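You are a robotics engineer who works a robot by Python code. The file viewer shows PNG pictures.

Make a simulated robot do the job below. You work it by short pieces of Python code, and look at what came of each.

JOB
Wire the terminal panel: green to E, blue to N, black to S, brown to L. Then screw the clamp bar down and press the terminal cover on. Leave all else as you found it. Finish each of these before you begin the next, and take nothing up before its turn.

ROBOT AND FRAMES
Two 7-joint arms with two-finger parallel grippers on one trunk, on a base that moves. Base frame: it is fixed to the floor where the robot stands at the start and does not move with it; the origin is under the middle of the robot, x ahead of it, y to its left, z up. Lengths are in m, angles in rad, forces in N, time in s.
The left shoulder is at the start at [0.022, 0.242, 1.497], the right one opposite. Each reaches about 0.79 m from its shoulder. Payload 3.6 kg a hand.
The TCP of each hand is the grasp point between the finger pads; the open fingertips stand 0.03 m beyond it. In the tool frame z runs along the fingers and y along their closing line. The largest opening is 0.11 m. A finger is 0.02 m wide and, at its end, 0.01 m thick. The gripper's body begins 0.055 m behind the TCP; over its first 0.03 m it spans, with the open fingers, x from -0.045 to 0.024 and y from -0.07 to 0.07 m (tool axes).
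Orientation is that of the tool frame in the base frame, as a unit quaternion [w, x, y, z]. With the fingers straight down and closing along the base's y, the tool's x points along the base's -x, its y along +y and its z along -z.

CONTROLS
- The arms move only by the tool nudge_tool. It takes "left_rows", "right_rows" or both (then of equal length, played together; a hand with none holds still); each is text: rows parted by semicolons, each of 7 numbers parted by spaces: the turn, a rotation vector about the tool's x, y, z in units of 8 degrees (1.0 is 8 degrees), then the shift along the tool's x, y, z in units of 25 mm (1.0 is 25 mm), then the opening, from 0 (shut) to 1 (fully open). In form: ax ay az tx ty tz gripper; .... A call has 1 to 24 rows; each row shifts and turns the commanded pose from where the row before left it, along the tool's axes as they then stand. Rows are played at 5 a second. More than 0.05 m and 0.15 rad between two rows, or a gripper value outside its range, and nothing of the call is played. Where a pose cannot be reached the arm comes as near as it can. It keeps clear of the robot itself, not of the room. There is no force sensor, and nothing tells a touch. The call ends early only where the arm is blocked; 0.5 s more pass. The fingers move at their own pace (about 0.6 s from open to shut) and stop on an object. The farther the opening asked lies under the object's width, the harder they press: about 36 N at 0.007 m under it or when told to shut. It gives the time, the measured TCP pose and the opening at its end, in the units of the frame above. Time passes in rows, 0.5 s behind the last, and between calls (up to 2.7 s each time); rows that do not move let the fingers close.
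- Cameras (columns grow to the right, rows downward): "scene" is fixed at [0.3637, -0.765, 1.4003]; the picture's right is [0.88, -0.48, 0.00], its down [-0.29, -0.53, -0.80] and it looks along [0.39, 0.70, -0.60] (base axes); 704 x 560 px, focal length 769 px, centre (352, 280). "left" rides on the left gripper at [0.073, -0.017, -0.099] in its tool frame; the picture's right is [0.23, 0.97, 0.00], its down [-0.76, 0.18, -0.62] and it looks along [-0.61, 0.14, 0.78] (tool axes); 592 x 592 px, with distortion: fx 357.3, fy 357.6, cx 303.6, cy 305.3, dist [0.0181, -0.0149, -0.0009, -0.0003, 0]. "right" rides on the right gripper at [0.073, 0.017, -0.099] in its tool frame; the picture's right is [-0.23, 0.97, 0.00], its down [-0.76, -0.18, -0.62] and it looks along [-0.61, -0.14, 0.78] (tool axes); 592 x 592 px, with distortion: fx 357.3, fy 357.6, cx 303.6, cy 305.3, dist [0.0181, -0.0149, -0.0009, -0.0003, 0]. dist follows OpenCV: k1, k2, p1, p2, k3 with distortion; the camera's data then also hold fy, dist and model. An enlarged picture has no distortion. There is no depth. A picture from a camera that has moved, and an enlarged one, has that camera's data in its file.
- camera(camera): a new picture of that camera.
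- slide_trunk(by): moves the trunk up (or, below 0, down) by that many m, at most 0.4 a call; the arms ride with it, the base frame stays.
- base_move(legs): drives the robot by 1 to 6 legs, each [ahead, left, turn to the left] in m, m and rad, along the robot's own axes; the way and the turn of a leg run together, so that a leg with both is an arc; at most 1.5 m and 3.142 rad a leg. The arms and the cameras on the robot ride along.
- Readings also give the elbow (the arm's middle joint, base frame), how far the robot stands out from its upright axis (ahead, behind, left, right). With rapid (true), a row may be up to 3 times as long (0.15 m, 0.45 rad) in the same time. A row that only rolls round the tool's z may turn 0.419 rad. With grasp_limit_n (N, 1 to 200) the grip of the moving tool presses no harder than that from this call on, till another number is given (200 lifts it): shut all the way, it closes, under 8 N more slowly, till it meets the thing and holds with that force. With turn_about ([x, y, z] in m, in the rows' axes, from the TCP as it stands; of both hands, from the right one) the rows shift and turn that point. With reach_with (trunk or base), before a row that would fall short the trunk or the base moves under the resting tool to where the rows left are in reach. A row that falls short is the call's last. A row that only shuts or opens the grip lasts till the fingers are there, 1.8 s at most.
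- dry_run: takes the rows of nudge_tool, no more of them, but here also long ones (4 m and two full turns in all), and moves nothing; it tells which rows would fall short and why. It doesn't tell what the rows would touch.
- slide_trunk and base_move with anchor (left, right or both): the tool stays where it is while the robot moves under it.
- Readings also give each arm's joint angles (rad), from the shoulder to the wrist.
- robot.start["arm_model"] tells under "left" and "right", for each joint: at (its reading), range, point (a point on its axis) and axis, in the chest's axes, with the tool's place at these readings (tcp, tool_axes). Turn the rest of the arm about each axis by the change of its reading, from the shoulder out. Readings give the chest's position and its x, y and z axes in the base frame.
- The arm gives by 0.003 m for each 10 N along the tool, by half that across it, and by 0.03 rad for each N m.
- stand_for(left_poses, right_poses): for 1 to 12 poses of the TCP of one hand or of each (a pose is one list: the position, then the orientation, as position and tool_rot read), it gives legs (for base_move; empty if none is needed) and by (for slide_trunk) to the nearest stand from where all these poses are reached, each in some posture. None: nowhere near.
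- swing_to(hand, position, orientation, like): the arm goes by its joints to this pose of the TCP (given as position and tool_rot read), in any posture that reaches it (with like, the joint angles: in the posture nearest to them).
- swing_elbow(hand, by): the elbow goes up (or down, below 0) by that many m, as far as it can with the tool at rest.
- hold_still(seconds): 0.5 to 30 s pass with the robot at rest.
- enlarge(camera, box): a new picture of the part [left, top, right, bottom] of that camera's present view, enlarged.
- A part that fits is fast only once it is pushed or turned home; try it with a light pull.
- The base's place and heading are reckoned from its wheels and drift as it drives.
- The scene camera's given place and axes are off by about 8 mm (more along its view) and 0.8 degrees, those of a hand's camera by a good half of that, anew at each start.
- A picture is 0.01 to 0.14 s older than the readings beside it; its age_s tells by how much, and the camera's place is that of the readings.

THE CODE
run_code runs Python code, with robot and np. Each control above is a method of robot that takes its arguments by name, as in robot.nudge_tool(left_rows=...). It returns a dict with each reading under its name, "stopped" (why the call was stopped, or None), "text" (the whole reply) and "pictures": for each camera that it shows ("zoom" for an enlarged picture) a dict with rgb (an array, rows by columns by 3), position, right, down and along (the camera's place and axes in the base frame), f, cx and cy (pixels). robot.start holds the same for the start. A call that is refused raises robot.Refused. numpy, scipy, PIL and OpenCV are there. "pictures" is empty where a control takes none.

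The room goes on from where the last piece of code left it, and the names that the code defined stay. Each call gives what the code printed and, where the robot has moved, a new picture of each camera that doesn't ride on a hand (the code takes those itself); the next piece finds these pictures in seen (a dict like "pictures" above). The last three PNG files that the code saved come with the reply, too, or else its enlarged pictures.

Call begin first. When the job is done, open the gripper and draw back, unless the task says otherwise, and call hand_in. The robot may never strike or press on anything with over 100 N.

Request:
begin()

```text
The code runs in /workdir/runs/start0.
time_s: 0.0
left_position: [0.347, 0.0321, 1.006]
left_tool_rot: [0.0, -0.001, 1.0, -0.001]
left_opening: 0.11
left_joint angles: [0.199, -0.105, -0.579, 1.442, 0.703, -2.042, 1.272]
left_elbow: [0.1039, 0.1921, 1.2008]
right_position: [0.4052, -0.3998, 1.0699]
right_tool_rot: [-0.001, 0.0, 1.0, 0.0]
right_opening: 0.1102
right_joint angles: [0.365, 0.014, 0.51, 1.506, 2.133, 2.306, 1.77]
right_elbow: [0.1566, -0.2608, 1.2115]
trunk travel left (down, up): [-0.611, 0.153]
robot x, y, heading: [0.0008, -0.0008, 0.002]
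stands out: [0.457, 0.273, 0.3, 0.47]
chest position: [0.0033, 0.0005, 1.4973]
chest axes: [[1.0, 0.0, -0.0062], [0.0, 1.0, 0.0001], [0.0062, -0.0001, 1.0]]
at 0 s; pictures: scene
```

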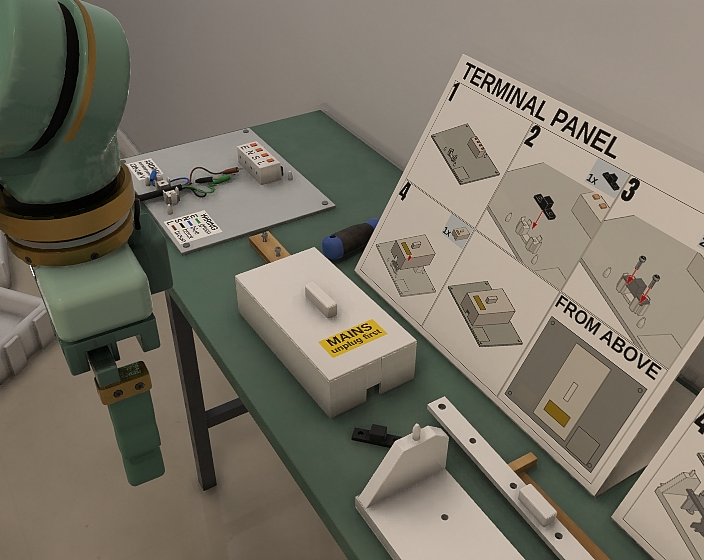

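```python
from PIL import Image
import cv2, json
print(robot.start.keys())
print(robot.start['arm_model'])
def save(p,name):
    Image.fromarray(p['rgb']).save(name)
for c in ['left','right']:
    r=robot.camera(camera=c)
    p=r['pictures'][c]
    print({k:v for k,v in p.items() if k!='rgb'})
    save(p,c+'.png')
r=robot.enlarge(camera='scene',box=[110,110,350,300])
save(r['pictures']['zoom'],'z.png')
print(r['text'])
```

```text
dict_keys(['stopped', 'text', 'time_s', 'left_position', 'left_tool_rot', 'left_opening', 'left_joint angles', 'left_elbow', 'right_position', 'right_tool_rot', 'right_opening', 'right_joint angles', 'right_elbow', 'trunk travel left (down, up)', 'robot x, y, heading', 'stands out', 'chest position', 'chest axes', 'pictures', 'arm_model'])
{'left': {'at': [0.19967, -0.10524, -0.57893, 1.44182, 0.70337, -2.04169, 1.27304], 'range': [[-1.15192, 2.96706], [-0.40143, 2.56563], [-2.56563, 2.56563], [0.03491, 2.51327], [-2.86234, 2.86234], [-2.86234, 2.86234], [-3.00197, 3.00197]], 'point': [[0.0195, 0.1739, 0.0002], [0.0195, 0.2419, 0.0002], [0.038, 0.232, -0.091], [0.1047, 0.1932, -0.2974], [0.1837, 0.1412, -0.3176], [0.3458, 0.0329, -0.2989], [0.3461, 0.0329, -0.3539]], 'axis': [[0.0, -1.0, 0.0001], [0.9801, 0.0, 0.1986], [-0.1975, 0.1052, 0.9746], [-0.5537, -0.8324, -0.0223], [-0.8276, 0.5531, -0.0954], [-0.831, -0.2538, 0.495], [-0.0063, 0.0002, 1.0]], 'slides': [False, False, False, False, False, False, False], 'tcp': [0.347, 0.0329, -0.4889], 'tool_axes': [[-1.0, 0.0001, -0.0063], [0.0001, 1.0, -0.0002], [0.0063, -0.0002, -1.0]]}, 'right': {'at': [0.3646, 0.01466, 0.50929, 1.50639, 2.13244, 2.30488, 1.76976], 'range': [[-1.15192, 2.96706], [-0.40143, 2.56563], [-2.56563, 2.56563], [0.03491, 2.51327], [-2.86234, 2.86234], [-2.86234, 2.86234],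 [-3.00197, 3.00197]], 'point': [[0.0195, -0.1735, 0.0003], [0.0195, -0.2415, 0.0003], [0.0529, -0.2429, -0.0871], [0.1546, -0.2603, -0.2819], [0.2403, -0.3047, -0.2859], [0.4038, -0.4002, -0.2355], [0.4041, -0.4002, -0.2905]], 'axis': [[0.0, -1.0, 0.0001], [-0.9341, 0.0, -0.3569], [0.3569, -0.0147, -0.934], [-0.4599, -0.8731, -0.162], [0.8344, -0.4873, 0.2575], [0.8521, 0.1712, -0.4946], [0.0065, 0.0001, -1.0]], 'slides': [False, False, False, False, False, False, False], 'tcp': [0.405, -0.4002, -0.4255], 'tool_axes': [[-1.0, 0.0, -0.0065], [0.0, 1.0, 0.0001], [0.0065, 0.0001, -1.0]]}}
{'position': array([0.2734, 0.0151, 1.1039]), 'right': array([-2.278e-01,  9.737e-01,  7.000e-04]), 'down': array([0.7627, 0.178 , 0.6219]), 'along': array([ 0.6054,  0.1422, -0.7832]), 'f': 357.3, 'cx': 303.6, 'cy': 305.3, 'fy': 357.6, 'dist': array([ 0.0181, -0.0149, -0.0009, -0.0003,  0.    ]), 'model': 'radial', 'age_s': 0.024}
{'position': array([ 0.3323, -0.3828,  1.1672]), 'right': array([0.2281, 0.9736, 0.0014]), 'down': array([ 0.7614, -0.1792,  0.623 ]), 'along': array([ 0.6068, -0.141 , -0.7823]), 'f': 357.3, 'cx': 303.6, 'cy': 305.3, 'fy': 357.6, 'dist': array([ 0.0181, -0.0149, -0.0009, -0.0003,  0.    ]), 'model': 'radial', 'age_s': 0.03}
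2.93 times; it has an f, cx and cy of its own
at 5 s; pictures: left.png, right.png, z.png
```

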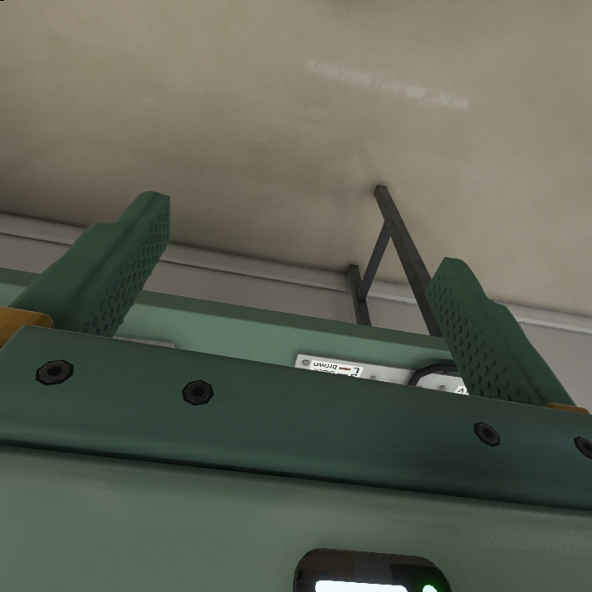

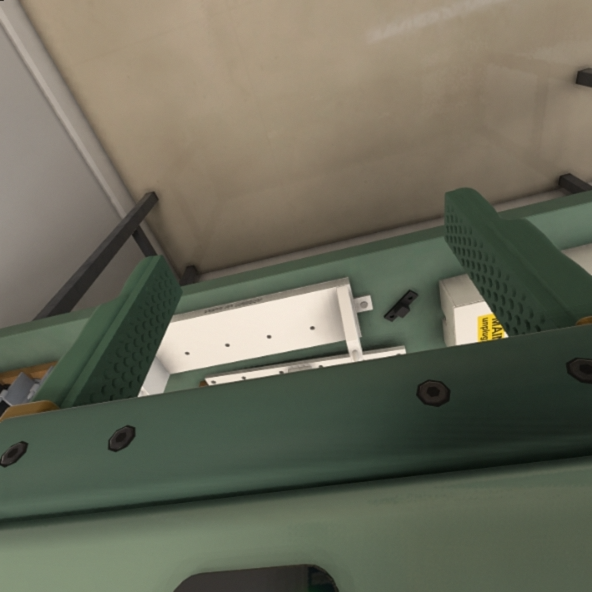

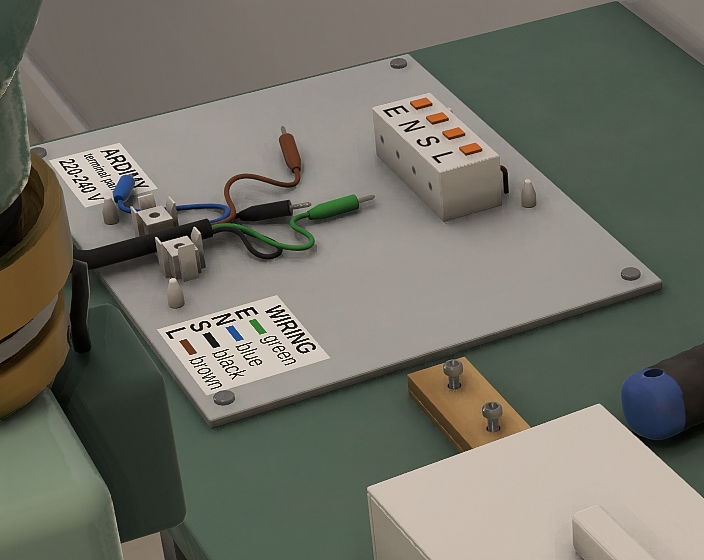

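```python
for i,b in enumerate([[360,50,600,270],[480,130,704,370],[380,200,680,480]]):
    r=robot.enlarge(camera='scene',box=b)
    save(r['pictures']['zoom'],f'z{i}.png')
```

```text
at 10 s; pictures: z0.png, z1.png, z2.png
```

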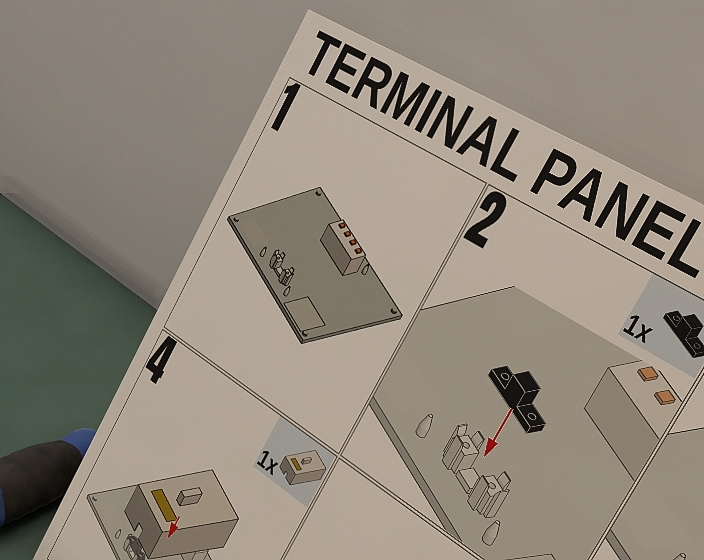

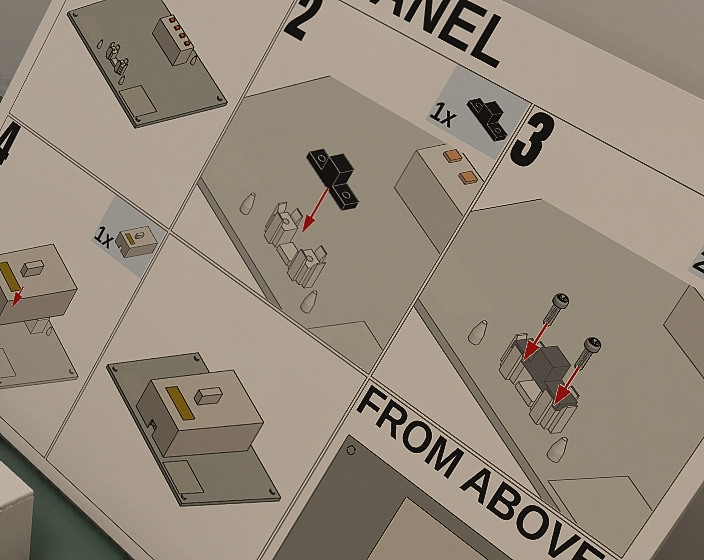

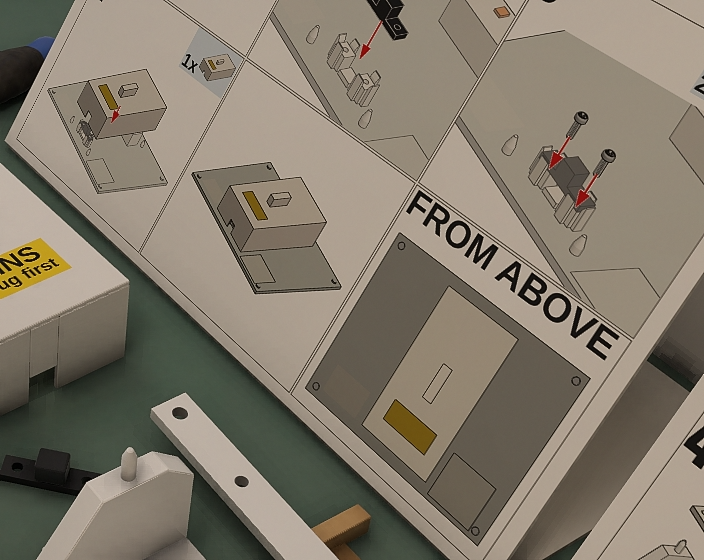

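```python
from scipy.spatial.transform import Rotation as Rot
np.set_printoptions(precision=4,suppress=True,linewidth=150)
def q2R(q): return Rot.from_quat([q[1],q[2],q[3],q[0]]).as_matrix()
def R2q(R):
    q=Rot.from_matrix(R).as_quat(); return [q[3],q[0],q[1],q[2]]
def ray(p,uv):
    u,v=uv
    if 'dist' in p and p.get('dist') is not None:
        K=np.array([[p['f'],0,p['cx']],[0,p.get('fy',p['f']),p['cy']],[0,0,1]])
        x,y=cv2.undistortPoints(np.array([[[u,v]]],float),K,np.array(p['dist'],float))[0,0]
    else:
        x=(u-p['cx'])/p['f']; y=(v-p['cy'])/p.get('fy',p['f'])
    d=np.array(p['along'])+x*np.array(p['right'])+y*np.array(p['down'])
    return np.array(p['position'],float),d/np.linalg.norm(d)
def proj(p,X):
    X=np.atleast_2d(X)-np.array(p['position'])
    c=np.stack([X@p['right'],X@p['down'],X@p['along']],1)
    if 'dist' in p and p.get('dist') is not None:
        K=np.array([[p['f'],0,p['cx']],[0,p.get('fy',p['f']),p['cy']],[0,0,1]])
        return cv2.projectPoints(c,np.zeros(3),np.zeros(3),K,np.array(p['dist'],float))[0][:,0]
    return np.stack([p['cx']+p['f']*c[:,0]/c[:,2],p['cy']+p.get('fy',p['f'])*c[:,1]/c[:,2]],1)
def onz(p,uv,z):
    o,d=ray(p,uv); return o+d*(z-o[2])/d[2]
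def tri(obs):
    A=np.zeros((3,3));b=np.zeros(3);rs=[ray(p,uv) for p,uv in obs]
    for o,d in rs:
        M=np.eye(3)-np.outer(d,d);A+=M;b+=M@o
    X=np.linalg.solve(A,b)
    return X,np.array([np.linalg.norm(np.cross(X-o,d)) for o,d in rs])
S0=robot.start['pictures']['scene']
r=robot.camera(camera='right'); R0=r['pictures']['right']
print(r.keys())
L0=robot.camera(camera='left')['pictures']['left']
print(tri([(S0,(378,433)),(R0,(401,308))]))
print(tri([(S0,(184,245)),(L0,(306,363))]))
print({k:v for k,v in S0.items() if k!='rgb'})
r=robot.hold_still(seconds=0.5); print(r)
```

```text
dict_keys(['stopped', 'text', 'taken', 'pictures'])
(array([ 0.6343, -0.3275,  0.8208]), array([0.0011, 0.0011]))
(array([0.5788, 0.0895, 0.8158]), array([0.001, 0.001]))
{'position': array([ 0.3637, -0.765 ,  1.4003]), 'right': array([ 0.8753, -0.4837,  0.    ]), 'down': array([-0.2918, -0.5281, -0.7974]), 'along': array([ 0.3857,  0.698 , -0.6034]), 'f': 769.3, 'cx': 352.0, 'cy': 280.0, 'age_s': 0.043}
{'stopped': None, 'text': 'time_s: 15.4\nleft_position: [0.347, 0.0321, 1.006]\nleft_tool_rot: [0.0, -0.001, 1.0, -0.001]\nleft_opening: 0.11\nleft_joint angles: [0.199, -0.105, -0.579, 1.442, 0.703, -2.042, 1.272]\nleft_elbow: [0.1039, 0.1921, 1.2008]\nright_position: [0.4052, -0.3998, 1.0699]\nright_tool_rot: [-0.001, 0.0, 1.0, 0.0]\nright_opening: 0.1102\nright_joint angles: [0.365, 0.014, 0.51, 1.506, 2.133, 2.306, 1.77]\nright_elbow: [0.1566, -0.2608, 1.2115]\ntrunk travel left (down, up): [-0.611, 0.153]\nrobot x, y, heading: [0.0008, -0.0008, 0.002]\nstands out: [0.457, 0.273, 0.3, 0.47]\nchest position: [0.0033, 0.0005, 1.4973]\nchest axes: [[1.0, 0.0, -0.0062], [0.0, 1.0, 0.0001], [0.0062, -0.0001, 1.0]]', 'time_s': 15.4, 'left_position': [0.347, 0.0321, 1.006], 'left_tool_rot':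 [0.0, -0.001, 1.0, -0.001], 'left_opening': 0.11, 'left_joint angles': [0.199, -0.105, -0.579, 1.442, 0.703, -2.042, 1.272], 'left_elbow': [0.1039, 0.1921, 1.2008], 'right_position': [0.4052, -0.3998, 1.0699], 'right_tool_rot': [-0.001, 0.0, 1.0, 0.0], 'right_opening': 0.1102, 'right_joint angles': [0.365, 0.014, 0.51, 1.506, 2.133, 2.306, 1.77], 'right_elbow': [0.1566, -0.2608, 1.2115], 'trunk travel left (down, up)': [-0.611, 0.153], 'robot x, y, heading': [0.0008, -0.0008, 0.002], 'stands out': [0.457, 0.273, 0.3, 0.47], 'chest position': [0.0033, 0.0005, 1.4973], 'chest axes': [[1.0, 0.0, -0.0062], [0.0, 1.0, 0.0001], [0.0062, -0.0001, 1.0]], 'pictures': {}}
at 16 s; pictures: scene
```

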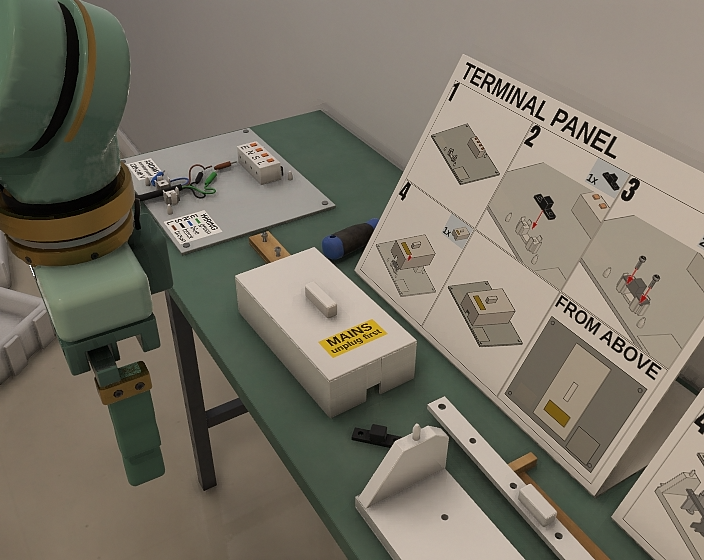

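```python
ims=[]
for i in range(6):
    r=robot.enlarge(camera='scene',box=[130,130,290,230])
    ims.append(r['pictures']['zoom']['rgb']); print(r['taken'],ims[-1].shape)
    robot.hold_still(seconds=1.5)
M=np.vstack([np.hstack(ims[0:2]),np.hstack(ims[2:4]),np.hstack(ims[4:6])])
Image.fromarray(M).save('m.png')
```

```text
Traceback (most recent call last):
  File "code4", line 4, in <module>
    ims.append(r['pictures']['zoom']['rgb']); print(r['taken'],ims[-1].shape)
                                                    ~^^^^^^^^^
KeyError: 'taken'
at 19 s; pictures: 012_zoom.png
```

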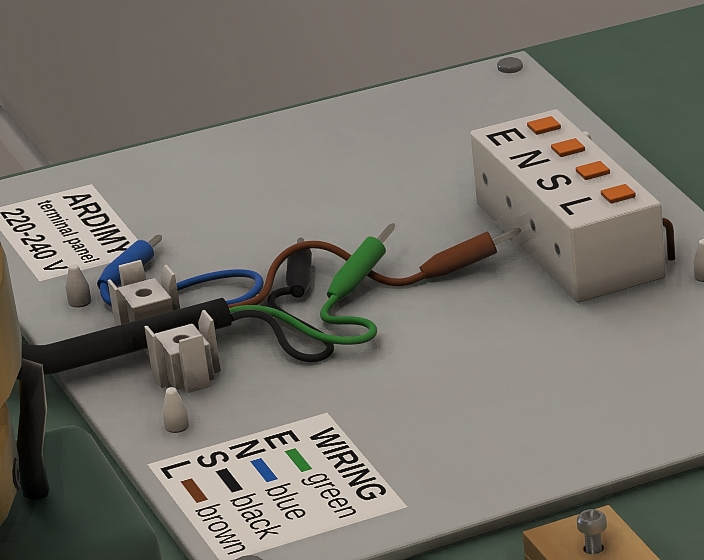

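```python
ims=[]
for i in range(6):
    r=robot.enlarge(camera='scene',box=[130,130,290,230])
    ims.append(r['pictures']['zoom']['rgb'][100:440])
    print(robot.hold_still(seconds=1.5)['time_s'])
M=np.vstack([np.hstack(ims[0:2]),np.hstack(ims[2:4]),np.hstack(ims[4:6])])
Image.fromarray(M).save('m.png')
```

```text
24.2
26.6
29.1
31.6
34.0
36.5
at 37 s; pictures: scene, m.png
```

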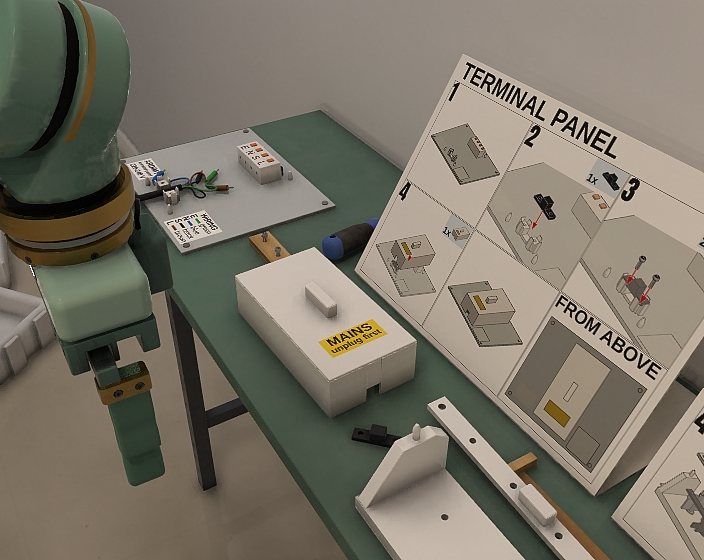

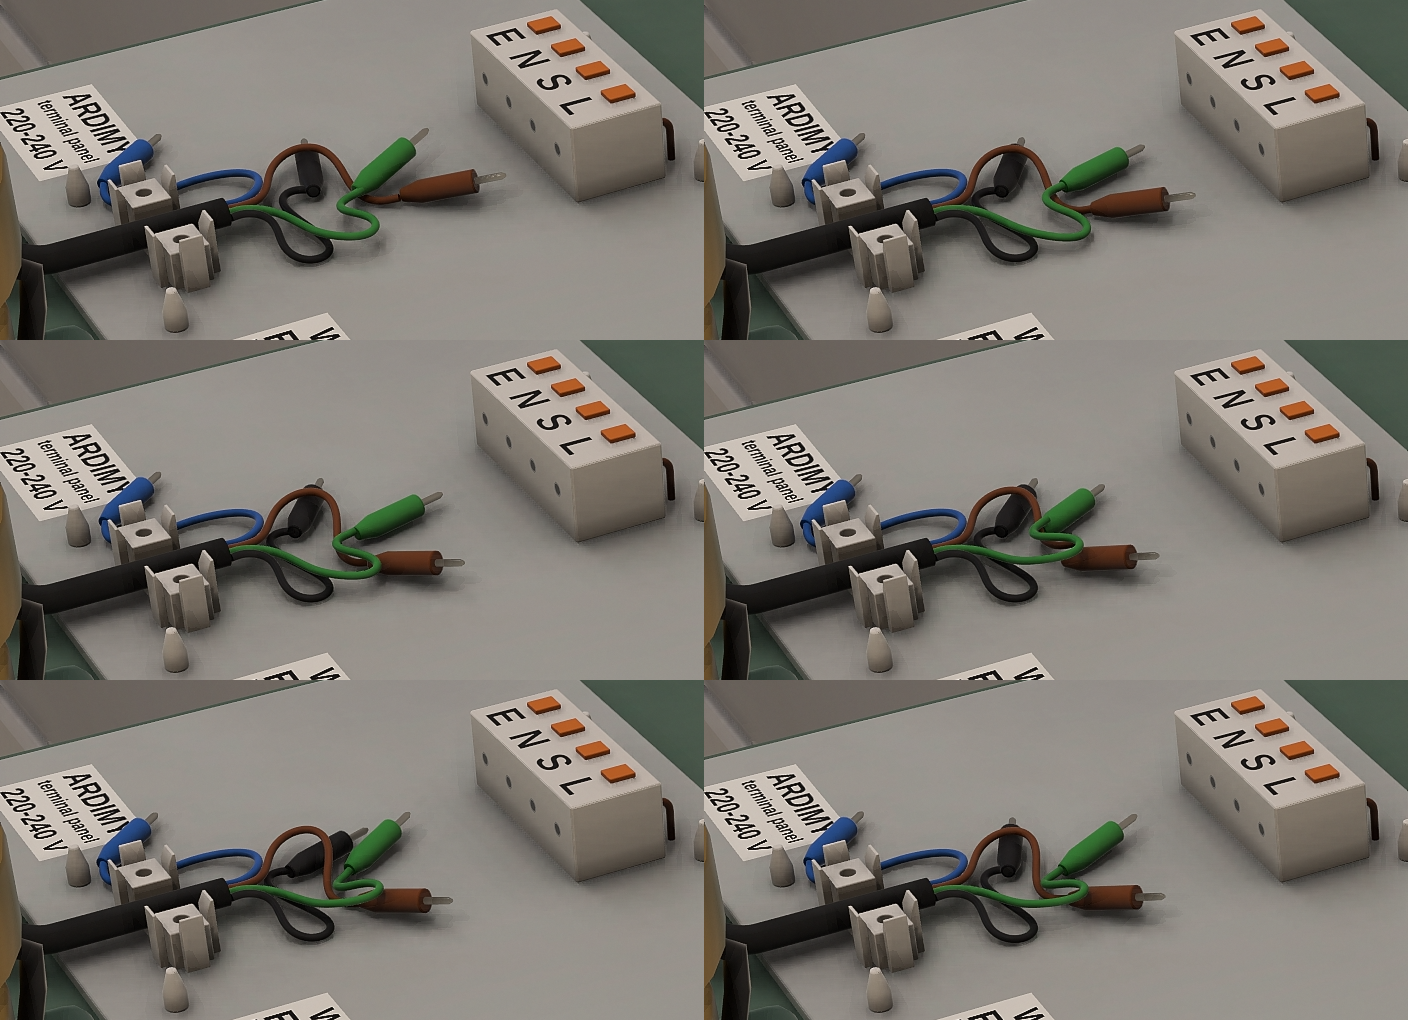

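```python
ST=robot.hold_still(seconds=0.5)
CMD={h:(np.array(ST[h+'_position']),q2R(ST[h+'_tool_rot'])) for h in ['left','right']}
GR={'left':1.0,'right':1.0}
def pose(h,r=None):
    r=r or ST
    return np.array(r[h+'_position']),q2R(r[h+'_tool_rot'])
def sync(h=None):
    for k in ([h] if h else ['left','right']): CMD[k]=pose(k)
def Rz(a): return Rot.from_euler('z',a,degrees=True).as_matrix()
def Ry(a): return Rot.from_euler('y',a,degrees=True).as_matrix()
def Rx(a): return Rot.from_euler('x',a,degrees=True).as_matrix()
RD=np.diag([-1.,1,-1])
def down(yaw=0,pitch=0,roll=0):
    # pitch>0: fingers point forward (along the yawed +x)
    return Rz(yaw)@Ry(-pitch)@Rx(roll)@RD
def mkrows(p,R,wps,g,step=0.03,astep=0.12):
    rows=[]
    for wp in wps:
        p1,R1=np.array(wp[0],float),wp[1]
        g1=wp[2] if len(wp)>2 and wp[2] is not None else g
        rv=Rot.from_matrix(R.T@R1).as_rotvec()
        n=max(1,int(np.ceil(max(np.linalg.norm(p1-p)/step,np.linalg.norm(rv)/astep)-1e-9)))
        dp=(p1-p)/n; dR=Rot.from_rotvec(rv/n).as_matrix()
        for i in range(n):
            t=R.T@dp
            rows.append(list(rv/n/np.radians(8))+list(t/0.025)+[g1])
            R=R@dR; p=p+dp
        g=g1
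    return rows,p,R,g
def txt(rows): return '; '.join(' '.join('%.5f'%x for x in r) for r in rows)
def report(h):
    p,R=pose(h);pc,Rc=CMD[h]
    print(h,'t=%.1f'%ST['time_s'],'pos',p,'err mm',((p-pc)*1000).round(1),'rot err deg',np.degrees(Rot.from_matrix(R@Rc.T).as_rotvec()).round(2),'open',ST[h+'_opening'],'stop',ST['stopped'])
def path(h,wps,step=0.03,astep=0.12,quiet=False,pre=None,post=None,**kw):
    global ST
    rows,p,R,g=mkrows(*CMD[h],wps,GR[h],step,astep)
    for i in range(0,len(rows),24):
        ST=getattr(robot,'nudge_tool')(**{h+'_rows':txt(rows[i:i+24])},**kw)
        if ST['stopped']:
            print('STOPPED',ST['stopped']); GR[h]=rows[min(i+23,len(rows)-1)][6]; sync(h); report(h); return False
    CMD[h]=(p,R);GR[h]=g
    if not quiet: report(h)
    return True
def go(h,p=None,R=None,g=None,d=None,**kw):
    p0,R0=CMD[h]
    p=p0 if p is None else np.array(p,float)
    if d is not None: p=p+np.array(d,float)
    return path(h,[(p,R0 if R is None else R,g)],**kw)
def dry(h,wps):
    rows,_,_,_=mkrows(*CMD[h],wps,GR[h],10,10)
    print(robot.dry_run(**{h+'_rows':txt(rows)})['text'])
def cam(c,name=None):
    p=robot.camera(camera=c)['pictures'][c]
    if name: save(p,name)
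    return p
def zoom(c,box,name=None):
    p=robot.enlarge(camera=c,box=[int(round(b)) for b in box])['pictures']['zoom']
    if name: save(p,name)
    return p
def P(p,R): return [float(x) for x in list(p)+R2q(R)]
print(robot.stand_for(left_poses=[P([0.62,0.22,0.85],down()),P([0.75,0.22,0.85],down()),P([0.7,0.22,1.0],down())]))
print(robot.stand_for(left_poses=[P([0.62,0.22,0.85],down()),P([0.75,0.22,0.85],down()),P([0.7,0.22,1.0],down())],right_poses=[P([0.63,-0.33,0.85],down()),P([0.7,0.05,0.9],down(90))]))
dry('left',[([0.55,0.2,1.08],down())])
for uv in [(463,55),(355,272),(598,494),(704,168),(333,205),(247,128),(320,111),(182,253),(160,285),(365,555)]:
    print(uv,onz(S0,uv,0.81))
```

```text
{'stopped': None, 'text': 'legs: [[0.225, 0.0, 0.0]]\nby: -0.3', 'legs': [[0.225, 0.0, 0.0]], 'by': -0.3, 'pictures': {}}
{'stopped': None, 'text': 'legs: [[0.15, 0.075, 0.0]]\nby: -0.5', 'legs': [[0.15, 0.075, 0.0]], 'by': -0.5, 'pictures': {}}
every row is in reach
(463, 55) [1.3162 0.4831 0.81  ]
(355, 272) [ 0.7527 -0.0691  0.81  ]
(598, 494) [ 0.7818 -0.4814  0.81  ]
(704, 168) [ 1.3675 -0.0944  0.81  ]
(333, 205) [0.8045 0.0901 0.81  ]
(247, 128) [0.7925 0.3847 0.81  ]
(320, 111) [0.9336 0.3848 0.81  ]
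(182, 253) [0.5715 0.0797 0.81  ]
(160, 285) [0.5241 0.0258 0.81  ]
(365, 555) [ 0.5605 -0.4321  0.81  ]
at 42 s; pictures: scene
```

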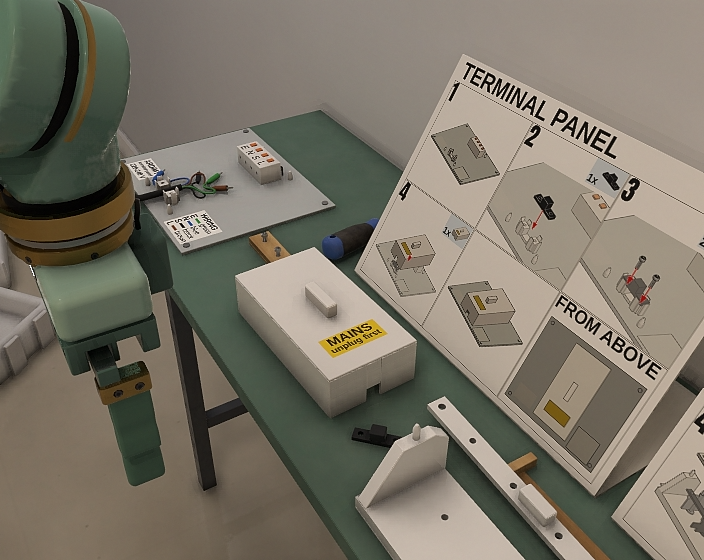

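```python
go('left',[0.56,0.2,1.08],down())
A1=cam('left','a1.png')
go('right',[0.52,-0.15,1.12],down())
B1=cam('right','b1.png')
```

```text
left t=47.9 pos [0.5625 0.2038 1.0831] err mm [2.5 3.8 3.1] rot err deg [-0.11  0.34 -0.  ] open 0.11 stop None
right t=51.6 pos [ 0.5205 -0.1504  1.1197] err mm [ 0.5 -0.4 -0.3] rot err deg [0.   0.11 0.  ] open 0.1102 stop None
at 53 s; pictures: scene, a1.png, b1.png
```

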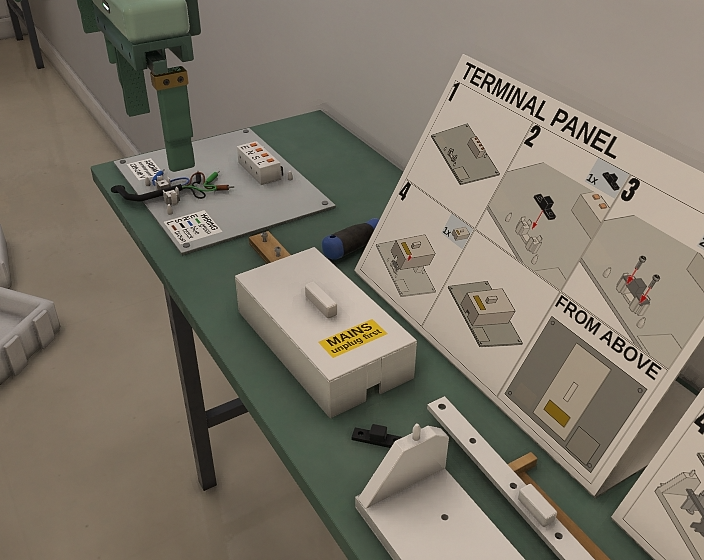

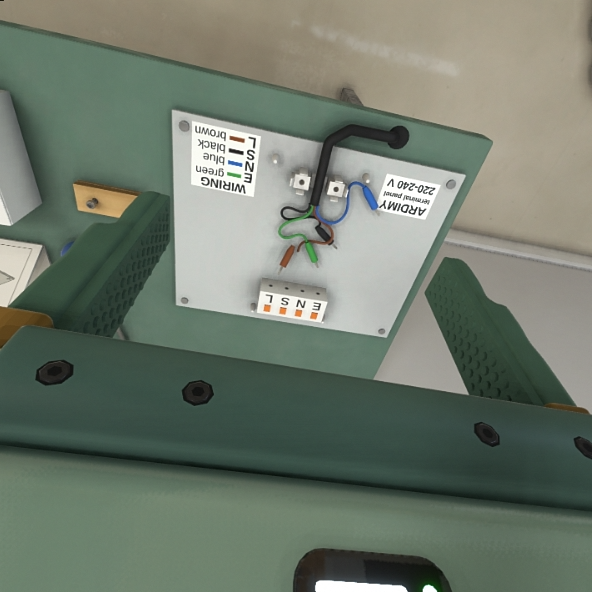

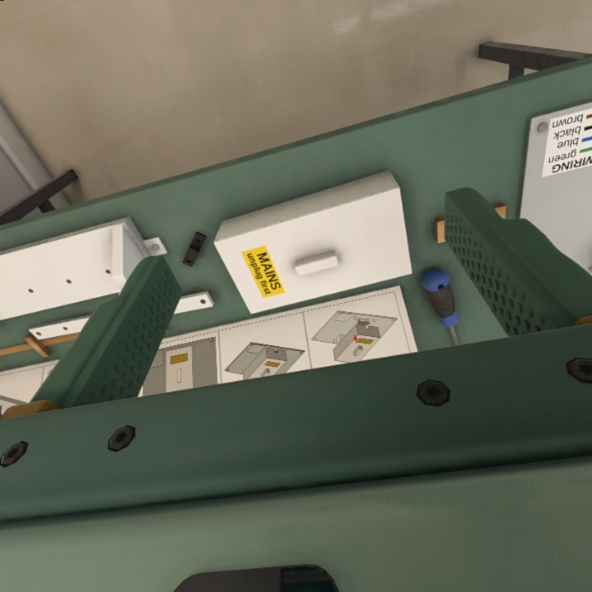

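```python
ST=robot.base_move(legs=[[0.17,0.05,0]],anchor='both'); print(ST['text'])
ST=robot.slide_trunk(by=-0.2,anchor='both'); print(ST['text'])
sync()
```

```text
time_s: 60.4
left_position: [0.5597, 0.2048, 1.0822]
left_tool_rot: [0.001, 0.001, 1.0, 0.0]
left_opening: 0.11
left_joint angles: [0.236, -0.023, -0.257, 1.7, 1.021, -2.496, 1.25]
left_elbow: [0.2906, 0.2779, 1.1959]
right_position: [0.5205, -0.1503, 1.1198]
right_tool_rot: [0.003, 0.001, 1.0, 0.0]
right_opening: 0.1102
right_joint angles: [0.169, 0.19, -0.284, 1.976, 2.089, 2.876, 2.213]
right_elbow: [0.2706, -0.2438, 1.2017]
trunk travel left (down, up): [-0.61, 0.153]
robot x, y, heading: [0.1735, 0.0507, -0.001]
stands out: [0.446, 0.319, 0.296, 0.354]
chest position: [0.1722, 0.0506, 1.4968]
chest axes: [[1.0, 0.0004, -0.0065], [-0.0004, 1.0, 0.0], [0.0065, 0.0, 1.0]]
time_s: 61.9
left_position: [0.5598, 0.2046, 1.0826]
left_tool_rot: [0.001, 0.001, 1.0, 0.0]
left_opening: 0.11
left_joint angles: [0.241, -0.098, -0.188, 1.756, 1.068, -2.67, 1.307]
left_elbow: [0.29, 0.2552, 1.1778]
left hand out of reach, approached as far as the arm can: row 1
right_position: [0.5206, -0.1508, 1.12]
right_tool_rot: [0.003, 0.001, 1.0, 0.0]
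right_opening: 0.1102
right_joint angles: [0.274, 0.372, -0.436, 2.025, 2.342, 2.871, 2.459]
right_elbow: [0.2971, -0.2931, 1.1964]
trunk travel left (down, up): [-0.587, 0.176]
robot x, y, heading: [0.1734, 0.0507, -0.001]
stands out: [0.445, 0.319, 0.3, 0.413]
chest position: [0.1733, 0.0487, 1.4741]
chest axes: [[1.0, 0.0004, -0.0089], [-0.0004, 1.0, 0.0001], [0.0089, -0.0001, 1.0]]
at 62 s; pictures: scene
```

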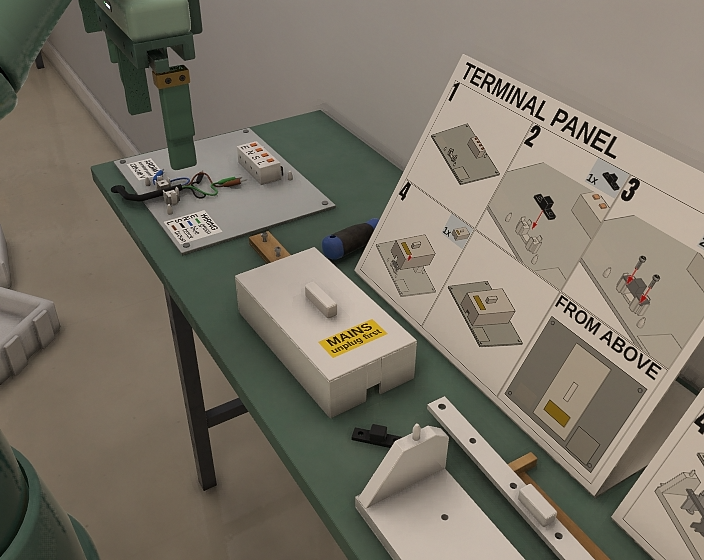

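```python
AM=robot.start['arm_model']
def fk(h,q,r=None,allp=False):
    m=AM[h]; R=np.eye(3); t=np.zeros(3); pts=[]
    for i in range(7):
        a=np.array(m['axis'][i]);a/=np.linalg.norm(a); p=np.array(m['point'][i])
        pts.append(R@p+t)
        Ri=Rot.from_rotvec(a*(q[i]-m['at'][i])).as_matrix()
        t=R@(p-Ri@p)+t; R=R@Ri
    p=R@np.array(m['tcp'])+t; Rt=R@np.array(m['tool_axes']).T
    r=r or ST
    C=np.array(r['chest axes']).T; c=np.array(r['chest position'])
    if allp: return [C@x+c for x in pts]+[C@p+c]
    return C@p+c,C@Rt
for h in ['left','right']:
    print(fk(h,ST[h+'_joint angles']),pose(h))
go('right',[0.55,-0.15,1.14],down())
ST=robot.slide_trunk(by=-0.12); print(ST['text']); sync()
```

```text
(array([0.561 , 0.2034, 1.0831]), array([[-1.0001, -0.0017,  0.0002],
       [-0.0017,  1.    , -0.0007],
       [-0.0002, -0.0008, -1.0001]])) (array([0.5598, 0.2046, 1.0826]), array([[-1.   ,  0.002,  0.002],
       [ 0.002,  1.   , -0.   ],
       [-0.002,  0.   , -1.   ]]))
(array([ 0.5207, -0.1515,  1.1207]), array([[-1.0001,  0.0011,  0.0041],
       [ 0.0011,  1.    , -0.0007],
       [-0.0041, -0.0007, -1.0001]])) (array([ 0.5206, -0.1508,  1.12  ]), array([[-1.   ,  0.002,  0.006],
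       [ 0.002,  1.   , -0.   ],
       [-0.006,  0.   , -1.   ]]))
right t=66.4 pos [ 0.5495 -0.1503  1.1406] err mm [-0.5 -0.3  0.6] rot err deg [0.11 0.23 0.11] open 0.1102 stop None
time_s: 68.8
left_position: [0.5603, 0.2036, 0.9634]
left_tool_rot: [0.001, 0.001, 1.0, 0.0]
left_opening: 0.11
left_joint angles: [0.236, -0.108, -0.185, 1.798, 1.068, -2.691, 1.314]
left_elbow: [0.2928, 0.2525, 1.0597]
right_position: [0.5493, -0.15, 1.0212]
right_tool_rot: [-0.002, -0.001, 1.0, 0.001]
right_opening: 0.1102
right_joint angles: [0.428, 0.428, -0.506, 1.981, 2.487, 2.854, 2.557]
right_elbow: [0.3394, -0.3108, 1.0961]
trunk travel left (down, up): [-0.467, 0.296]
robot x, y, heading: [0.1734, 0.0507, -0.001]
stands out: [0.444, 0.319, 0.301, 0.43]
chest position: [0.1835, 0.0507, 1.3549]
chest axes: [[0.9993, 0.0004, -0.0386], [-0.0004, 1.0, -0.0002], [0.0386, 0.0002, 0.9993]]
at 69 s; pictures: scene
```

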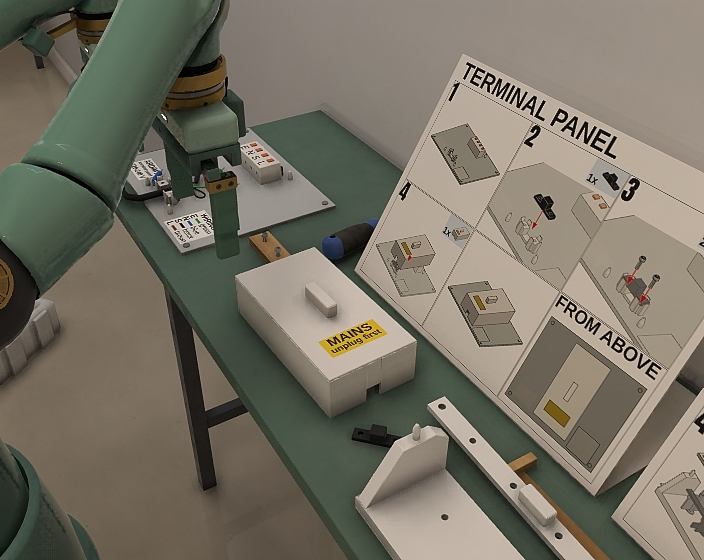

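```python
go('right',[0.55,-0.1,0.98],down())
go('left',[0.67,0.23,0.93],down())
A2=cam('left','a2.png')
A2z=zoom('left',[180,60,460,340],'a2z.png')
dry('left',[([0.76,0.23,0.85],down())])
```

```text
right t=73.5 pos [ 0.5513 -0.0991  0.9793] err mm [ 1.3  0.9 -0.7] rot err deg [-0.11  0.    0.  ] open 0.1102 stop None
left t=75.1 pos [0.6705 0.2298 0.9301] err mm [ 0.5 -0.2  0.1] rot err deg [0.   0.11 0.11] open 0.11 stop None
left hand would fall short: row 1 (row 1: the arm is stretched; short by 0.041 m and 0.0 rad; the last pose is in reach with the trunk moved by -0.15 m; with reach_with the robot looks for a place from which the rows are in reach)
at 77 s; pictures: scene, a2.png, a2z.png
```

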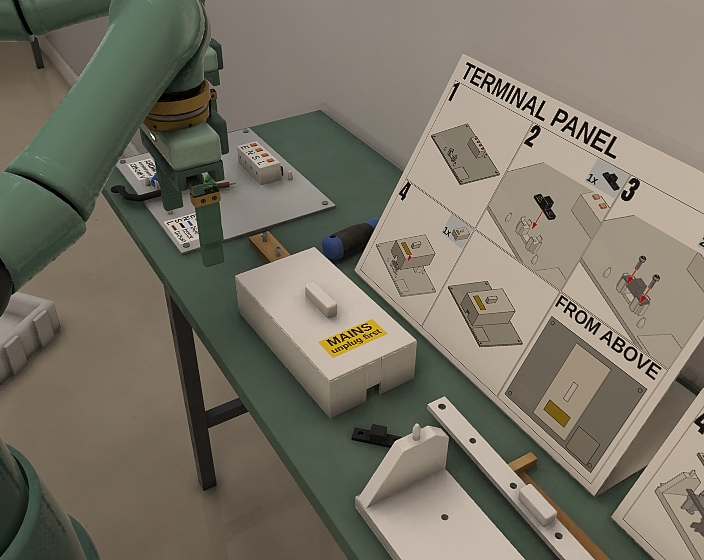

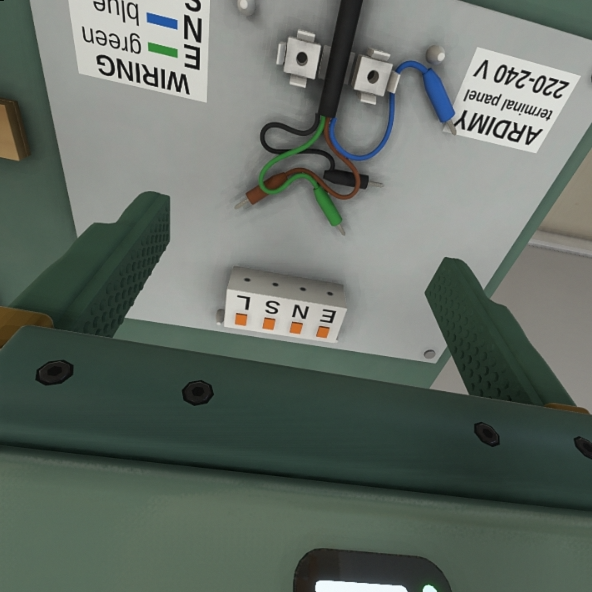

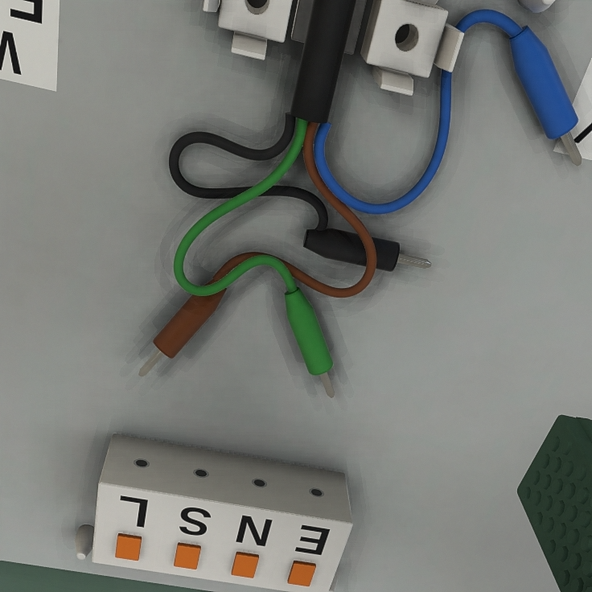

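```python
import time
go('right',[0.55,-0.12,0.97],down(20,25))
ST=robot.slide_trunk(by=-0.1,anchor='both'); print(ST['text']); sync()
dry('left',[([0.76,0.23,0.85],down())])
dry('left',[([0.62,0.23,0.98],down())])
```

```text
right t=82.0 pos [ 0.5514 -0.1194  0.9698] err mm [ 1.4  0.6 -0.2] rot err deg [-0.02  0.    0.29] open 0.1102 stop None
time_s: 85.0
left_position: [0.671, 0.2297, 0.93]
left_tool_rot: [0.0, 0.0, 1.0, 0.0]
left_opening: 0.11
left_joint angles: [0.635, -0.271, 0.099, 1.546, 0.974, -2.861, 1.194]
left_elbow: [0.4031, 0.2104, 1.011]
right_position: [0.5509, -0.1197, 0.97]
right_tool_rot: [0.212, -0.17, 0.962, 0.037]
right_opening: 0.1102
right_joint angles: [0.222, 0.265, -0.325, 2.375, 2.435, 2.532, 2.328]
right_elbow: [0.288, -0.2658, 0.9565]
trunk travel left (down, up): [-0.367, 0.396]
robot x, y, heading: [0.1734, 0.0507, -0.001]
stands out: [0.557, 0.318, 0.307, 0.379]
chest position: [0.2039, 0.0491, 1.2543]
chest axes: [[0.9956, 0.0004, -0.0941], [-0.0004, 1.0, 0.0001], [0.0941, -0.0001, 0.9956]]
every row is in reach
left hand would fall short: row 1 (row 1: the arm would meet the robot's body; short by 0.069 m and 0.0 rad; another posture of the arm reaches the last pose; with reach_with the robot looks for a place from which the rows are in reach)
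at 86 s; pictures: scene
```

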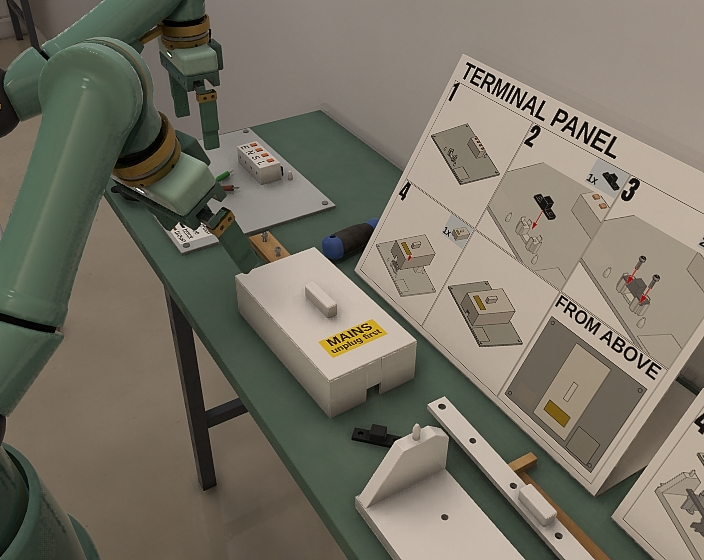

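```python
ST=robot.swing_elbow(hand='left',by=0.1); print(ST['text']); sync()
for yaw in [-100,-60,-30,30,60,100]:
    print(yaw,end=' '); dry('left',[([0.67,0.23,0.86],down(yaw))])
```

```text
time_s: 90.0
left_position: [0.6711, 0.2297, 0.9296]
left_tool_rot: [0.0, 0.0, 1.0, 0.0]
left_opening: 0.11
left_joint angles: [0.635, -0.269, 0.098, 1.546, 0.974, -2.859, 1.194]
left_elbow: [0.4031, 0.2104, 1.011]
left hand out of reach, approached as far as the arm can: row 1
right_position: [0.552, -0.1207, 0.9689]
right_tool_rot: [0.212, -0.17, 0.962, 0.037]
right_opening: 0.1102
right_joint angles: [0.22, 0.264, -0.325, 2.375, 2.435, 2.529, 2.328]
right_elbow: [0.288, -0.2658, 0.9565]
trunk travel left (down, up): [-0.367, 0.396]
robot x, y, heading: [0.1734, 0.0507, -0.001]
stands out: [0.557, 0.319, 0.307, 0.379]
chest position: [0.204, 0.0492, 1.2542]
chest axes: [[0.9956, 0.0004, -0.0942], [-0.0004, 1.0, 0.0001], [0.0942, 0.0, 0.9956]]
-100 every row is in reach
-60 every row is in reach
-30 every row is in reach
30 every row is in reach
60 every row is in reach
100 every row is in reach
at 93 s; pictures: scene
```

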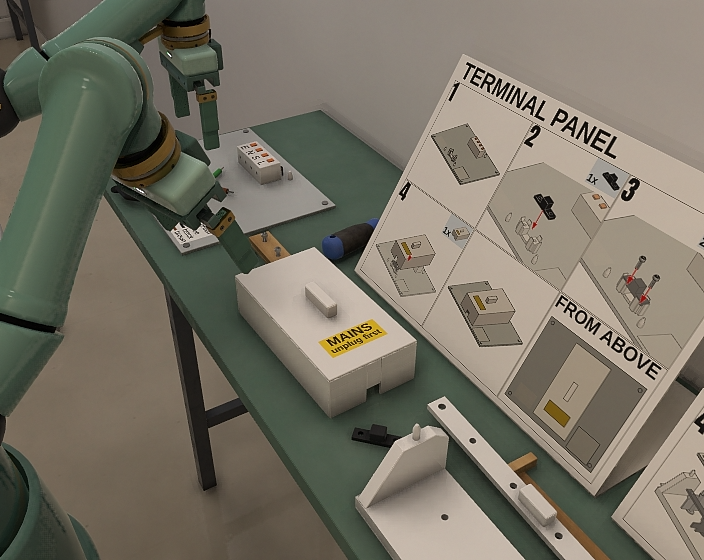

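```python
from scipy.optimize import least_squares
def ik(h,p,R,q0,r=None,w=0.0,qref=None):
    rg=np.array(AM[h]['range']); lo,hi=rg[:,0]+0.005,rg[:,1]-0.005
    qref=np.array(q0) if qref is None else qref
    def f(q):
        pp,RR=fk(h,q,r)
        return np.r_[(pp-p)*10,Rot.from_matrix(RR@R.T).as_rotvec()*2,(q-qref)*max(w,1e-4)]
    s=least_squares(f,np.clip(q0,lo+1e-3,hi-1e-3),bounds=(lo,hi),max_nfev=60)
    e=f(s.x); return s.x,np.linalg.norm(e[:3])/10,np.linalg.norm(e[3:6])/2
def margin(h,q):
    rg=np.array(AM[h]['range']); return np.minimum(q-rg[:,0],rg[:,1]-q)
def postures(h,p,R,n=30,r=None):
    rg=np.array(AM[h]['range']); out=[]
    rng=np.random.default_rng(0)
    for i in range(n):
        q,e,a=ik(h,np.array(p),R,rng.uniform(rg[:,0],rg[:,1]),r)
        if e<5e-4 and a<3e-3: out.append(q)
    out.sort(key=lambda q:-margin(h,q).min())
    for q in out[:14]: print(q.round(2),'margin %.2f'%margin(h,q).min(),'elbow',fk(h,q,r,True)[3].round(3))
    return out
t0=time.time();o=postures('left',[0.67,0.23,0.90],down());print(time.time()-t0)
```

```text
[ 1.1   0.56 -1.24  1.5   1.7  -1.87  1.47] margin 0.96 elbow [0.464 0.433 1.111]
[ 0.77  0.35 -0.68  1.5   1.54 -2.34  1.49] margin 0.52 elbow [0.429 0.381 1.034]
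[ 0.72  0.28 -0.57  1.5   1.5  -2.43  1.48] margin 0.43 elbow [0.422 0.363 1.021]
[ 1.48  0.57 -1.82  1.5  -2.13  1.44 -2.58] margin 0.42 elbow [0.495 0.436 1.194]
[ 1.23  0.58 -1.44  1.5  -2.45  1.72 -2.75] margin 0.25 elbow [0.476 0.439 1.14 ]
[ 0.59 -0.22  0.06  1.5   1.81  2.64  2.  ] margin 0.18 elbow [0.395 0.225 0.999]
[ 0.59 -0.11 -0.06  1.5   1.06 -2.68  1.21] margin 0.18 elbow [0.398 0.254 0.995]
[ 0.61 -0.02 -0.17  1.5   1.21 -2.68  1.32] margin 0.18 elbow [0.401 0.28  0.995]
[ 0.6  -0.1  -0.08  1.5   1.95  2.68  2.1 ] margin 0.18 elbow [0.398 0.257 0.995]
[ 1.08  0.55 -1.21  1.5  -2.67  1.9  -2.89] margin 0.11 elbow [0.463 0.431 1.107]
[ 1.89  0.31 -2.53  1.5  -1.39  0.85 -2.47] margin 0.03 elbow [0.523 0.37  1.297]
4.223757028579712
at 93 s; pictures: none, as the robot has not moved
```

```python
go('left',[0.67,0.23,0.90],down())
ST=robot.swing_elbow(hand='left',by=0.1); print(ST['text']); sync()
```

```text
left t=96.9 pos [0.6693 0.2296 0.8994] err mm [-0.7 -0.4 -0.6] rot err deg [0.11 0.11 0.  ] open 0.11 stop None
time_s: 99.1
left_position: [0.6695, 0.2295, 0.8995]
left_tool_rot: [0.0, 0.0, 1.0, 0.002]
left_opening: 0.11
left_joint angles: [1.019, 0.522, -1.11, 1.501, 1.667, -1.986, 1.489]
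left_elbow: [0.4556, 0.4223, 1.0929]
right_position: [0.5521, -0.1206, 0.9691]
right_tool_rot: [0.213, -0.17, 0.961, 0.036]
right_opening: 0.1102
right_joint angles: [0.22, 0.265, -0.325, 2.375, 2.435, 2.531, 2.328]
right_elbow: [0.288, -0.2658, 0.9565]
trunk travel left (down, up): [-0.367, 0.396]
robot x, y, heading: [0.1734, 0.0507, -0.001]
stands out: [0.554, 0.318, 0.452, 0.379]
chest position: [0.2042, 0.0493, 1.254]
chest axes: [[0.9955, 0.0005, -0.0944], [-0.0005, 1.0, 0.0], [0.0944, 0.0001, 0.9955]]
at 100 s; pictures: scene
```

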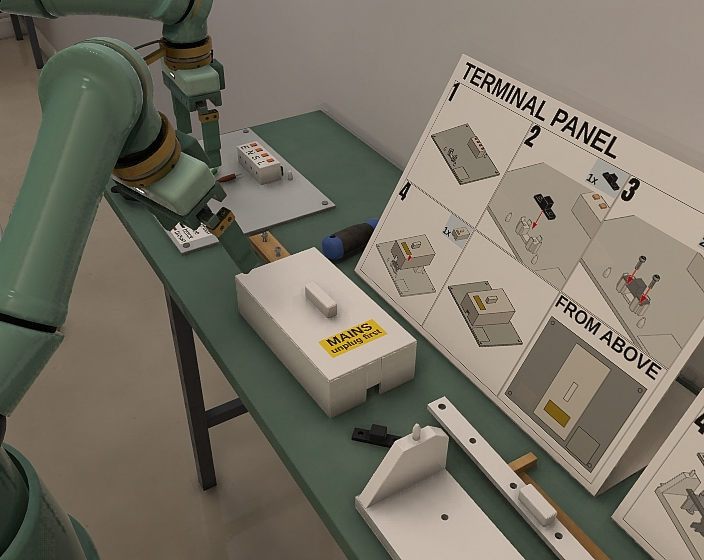

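```python
go('left',[0.70,0.23,0.90],down())
A3=cam('left','a3.png')
for uv in [(241,319),(269,324),(296,328),(323,332)]: print(onz(A2,uv,0.84))
print(onz(A2,(162,51),0.815),onz(A2,(302,59),0.83),onz(A2,(373,76),0.83))
c=proj(A3,[0.74,0.235,0.83])[0]; print(c)
A3z=zoom('left',[c[0]-90,c[1]-90,c[0]+90,c[1]+90],'a3z.png')
print({k:v for k,v in A3z.items() if k!='rgb'})
```

```text
left t=103.6 pos [0.7014 0.2284 0.8996] err mm [ 1.4 -1.6 -0.4] rot err deg [-0.    0.11  0.  ] open 0.11 stop None
[0.7636 0.2073 0.84  ]
[0.7637 0.2268 0.84  ]
[0.7631 0.246  0.84  ]
[0.7625 0.2655 0.84  ]
[0.6246 0.149  0.815 ] [0.6112 0.2152 0.83  ] [0.6101 0.2488 0.83  ]
[295.4691 280.6798]
{'position': array([0.6265, 0.2129, 0.9973]), 'right': array([-0.2287,  0.9735,  0.0012]), 'down': array([0.7617, 0.1782, 0.6229]), 'along': array([ 0.6062,  0.1433, -0.7823]), 'f': 1176.7, 'cx': 324.1, 'cy': 375.3, 'age_s': 0.039}
at 105 s; pictures: scene, a3.png, a3z.png
```

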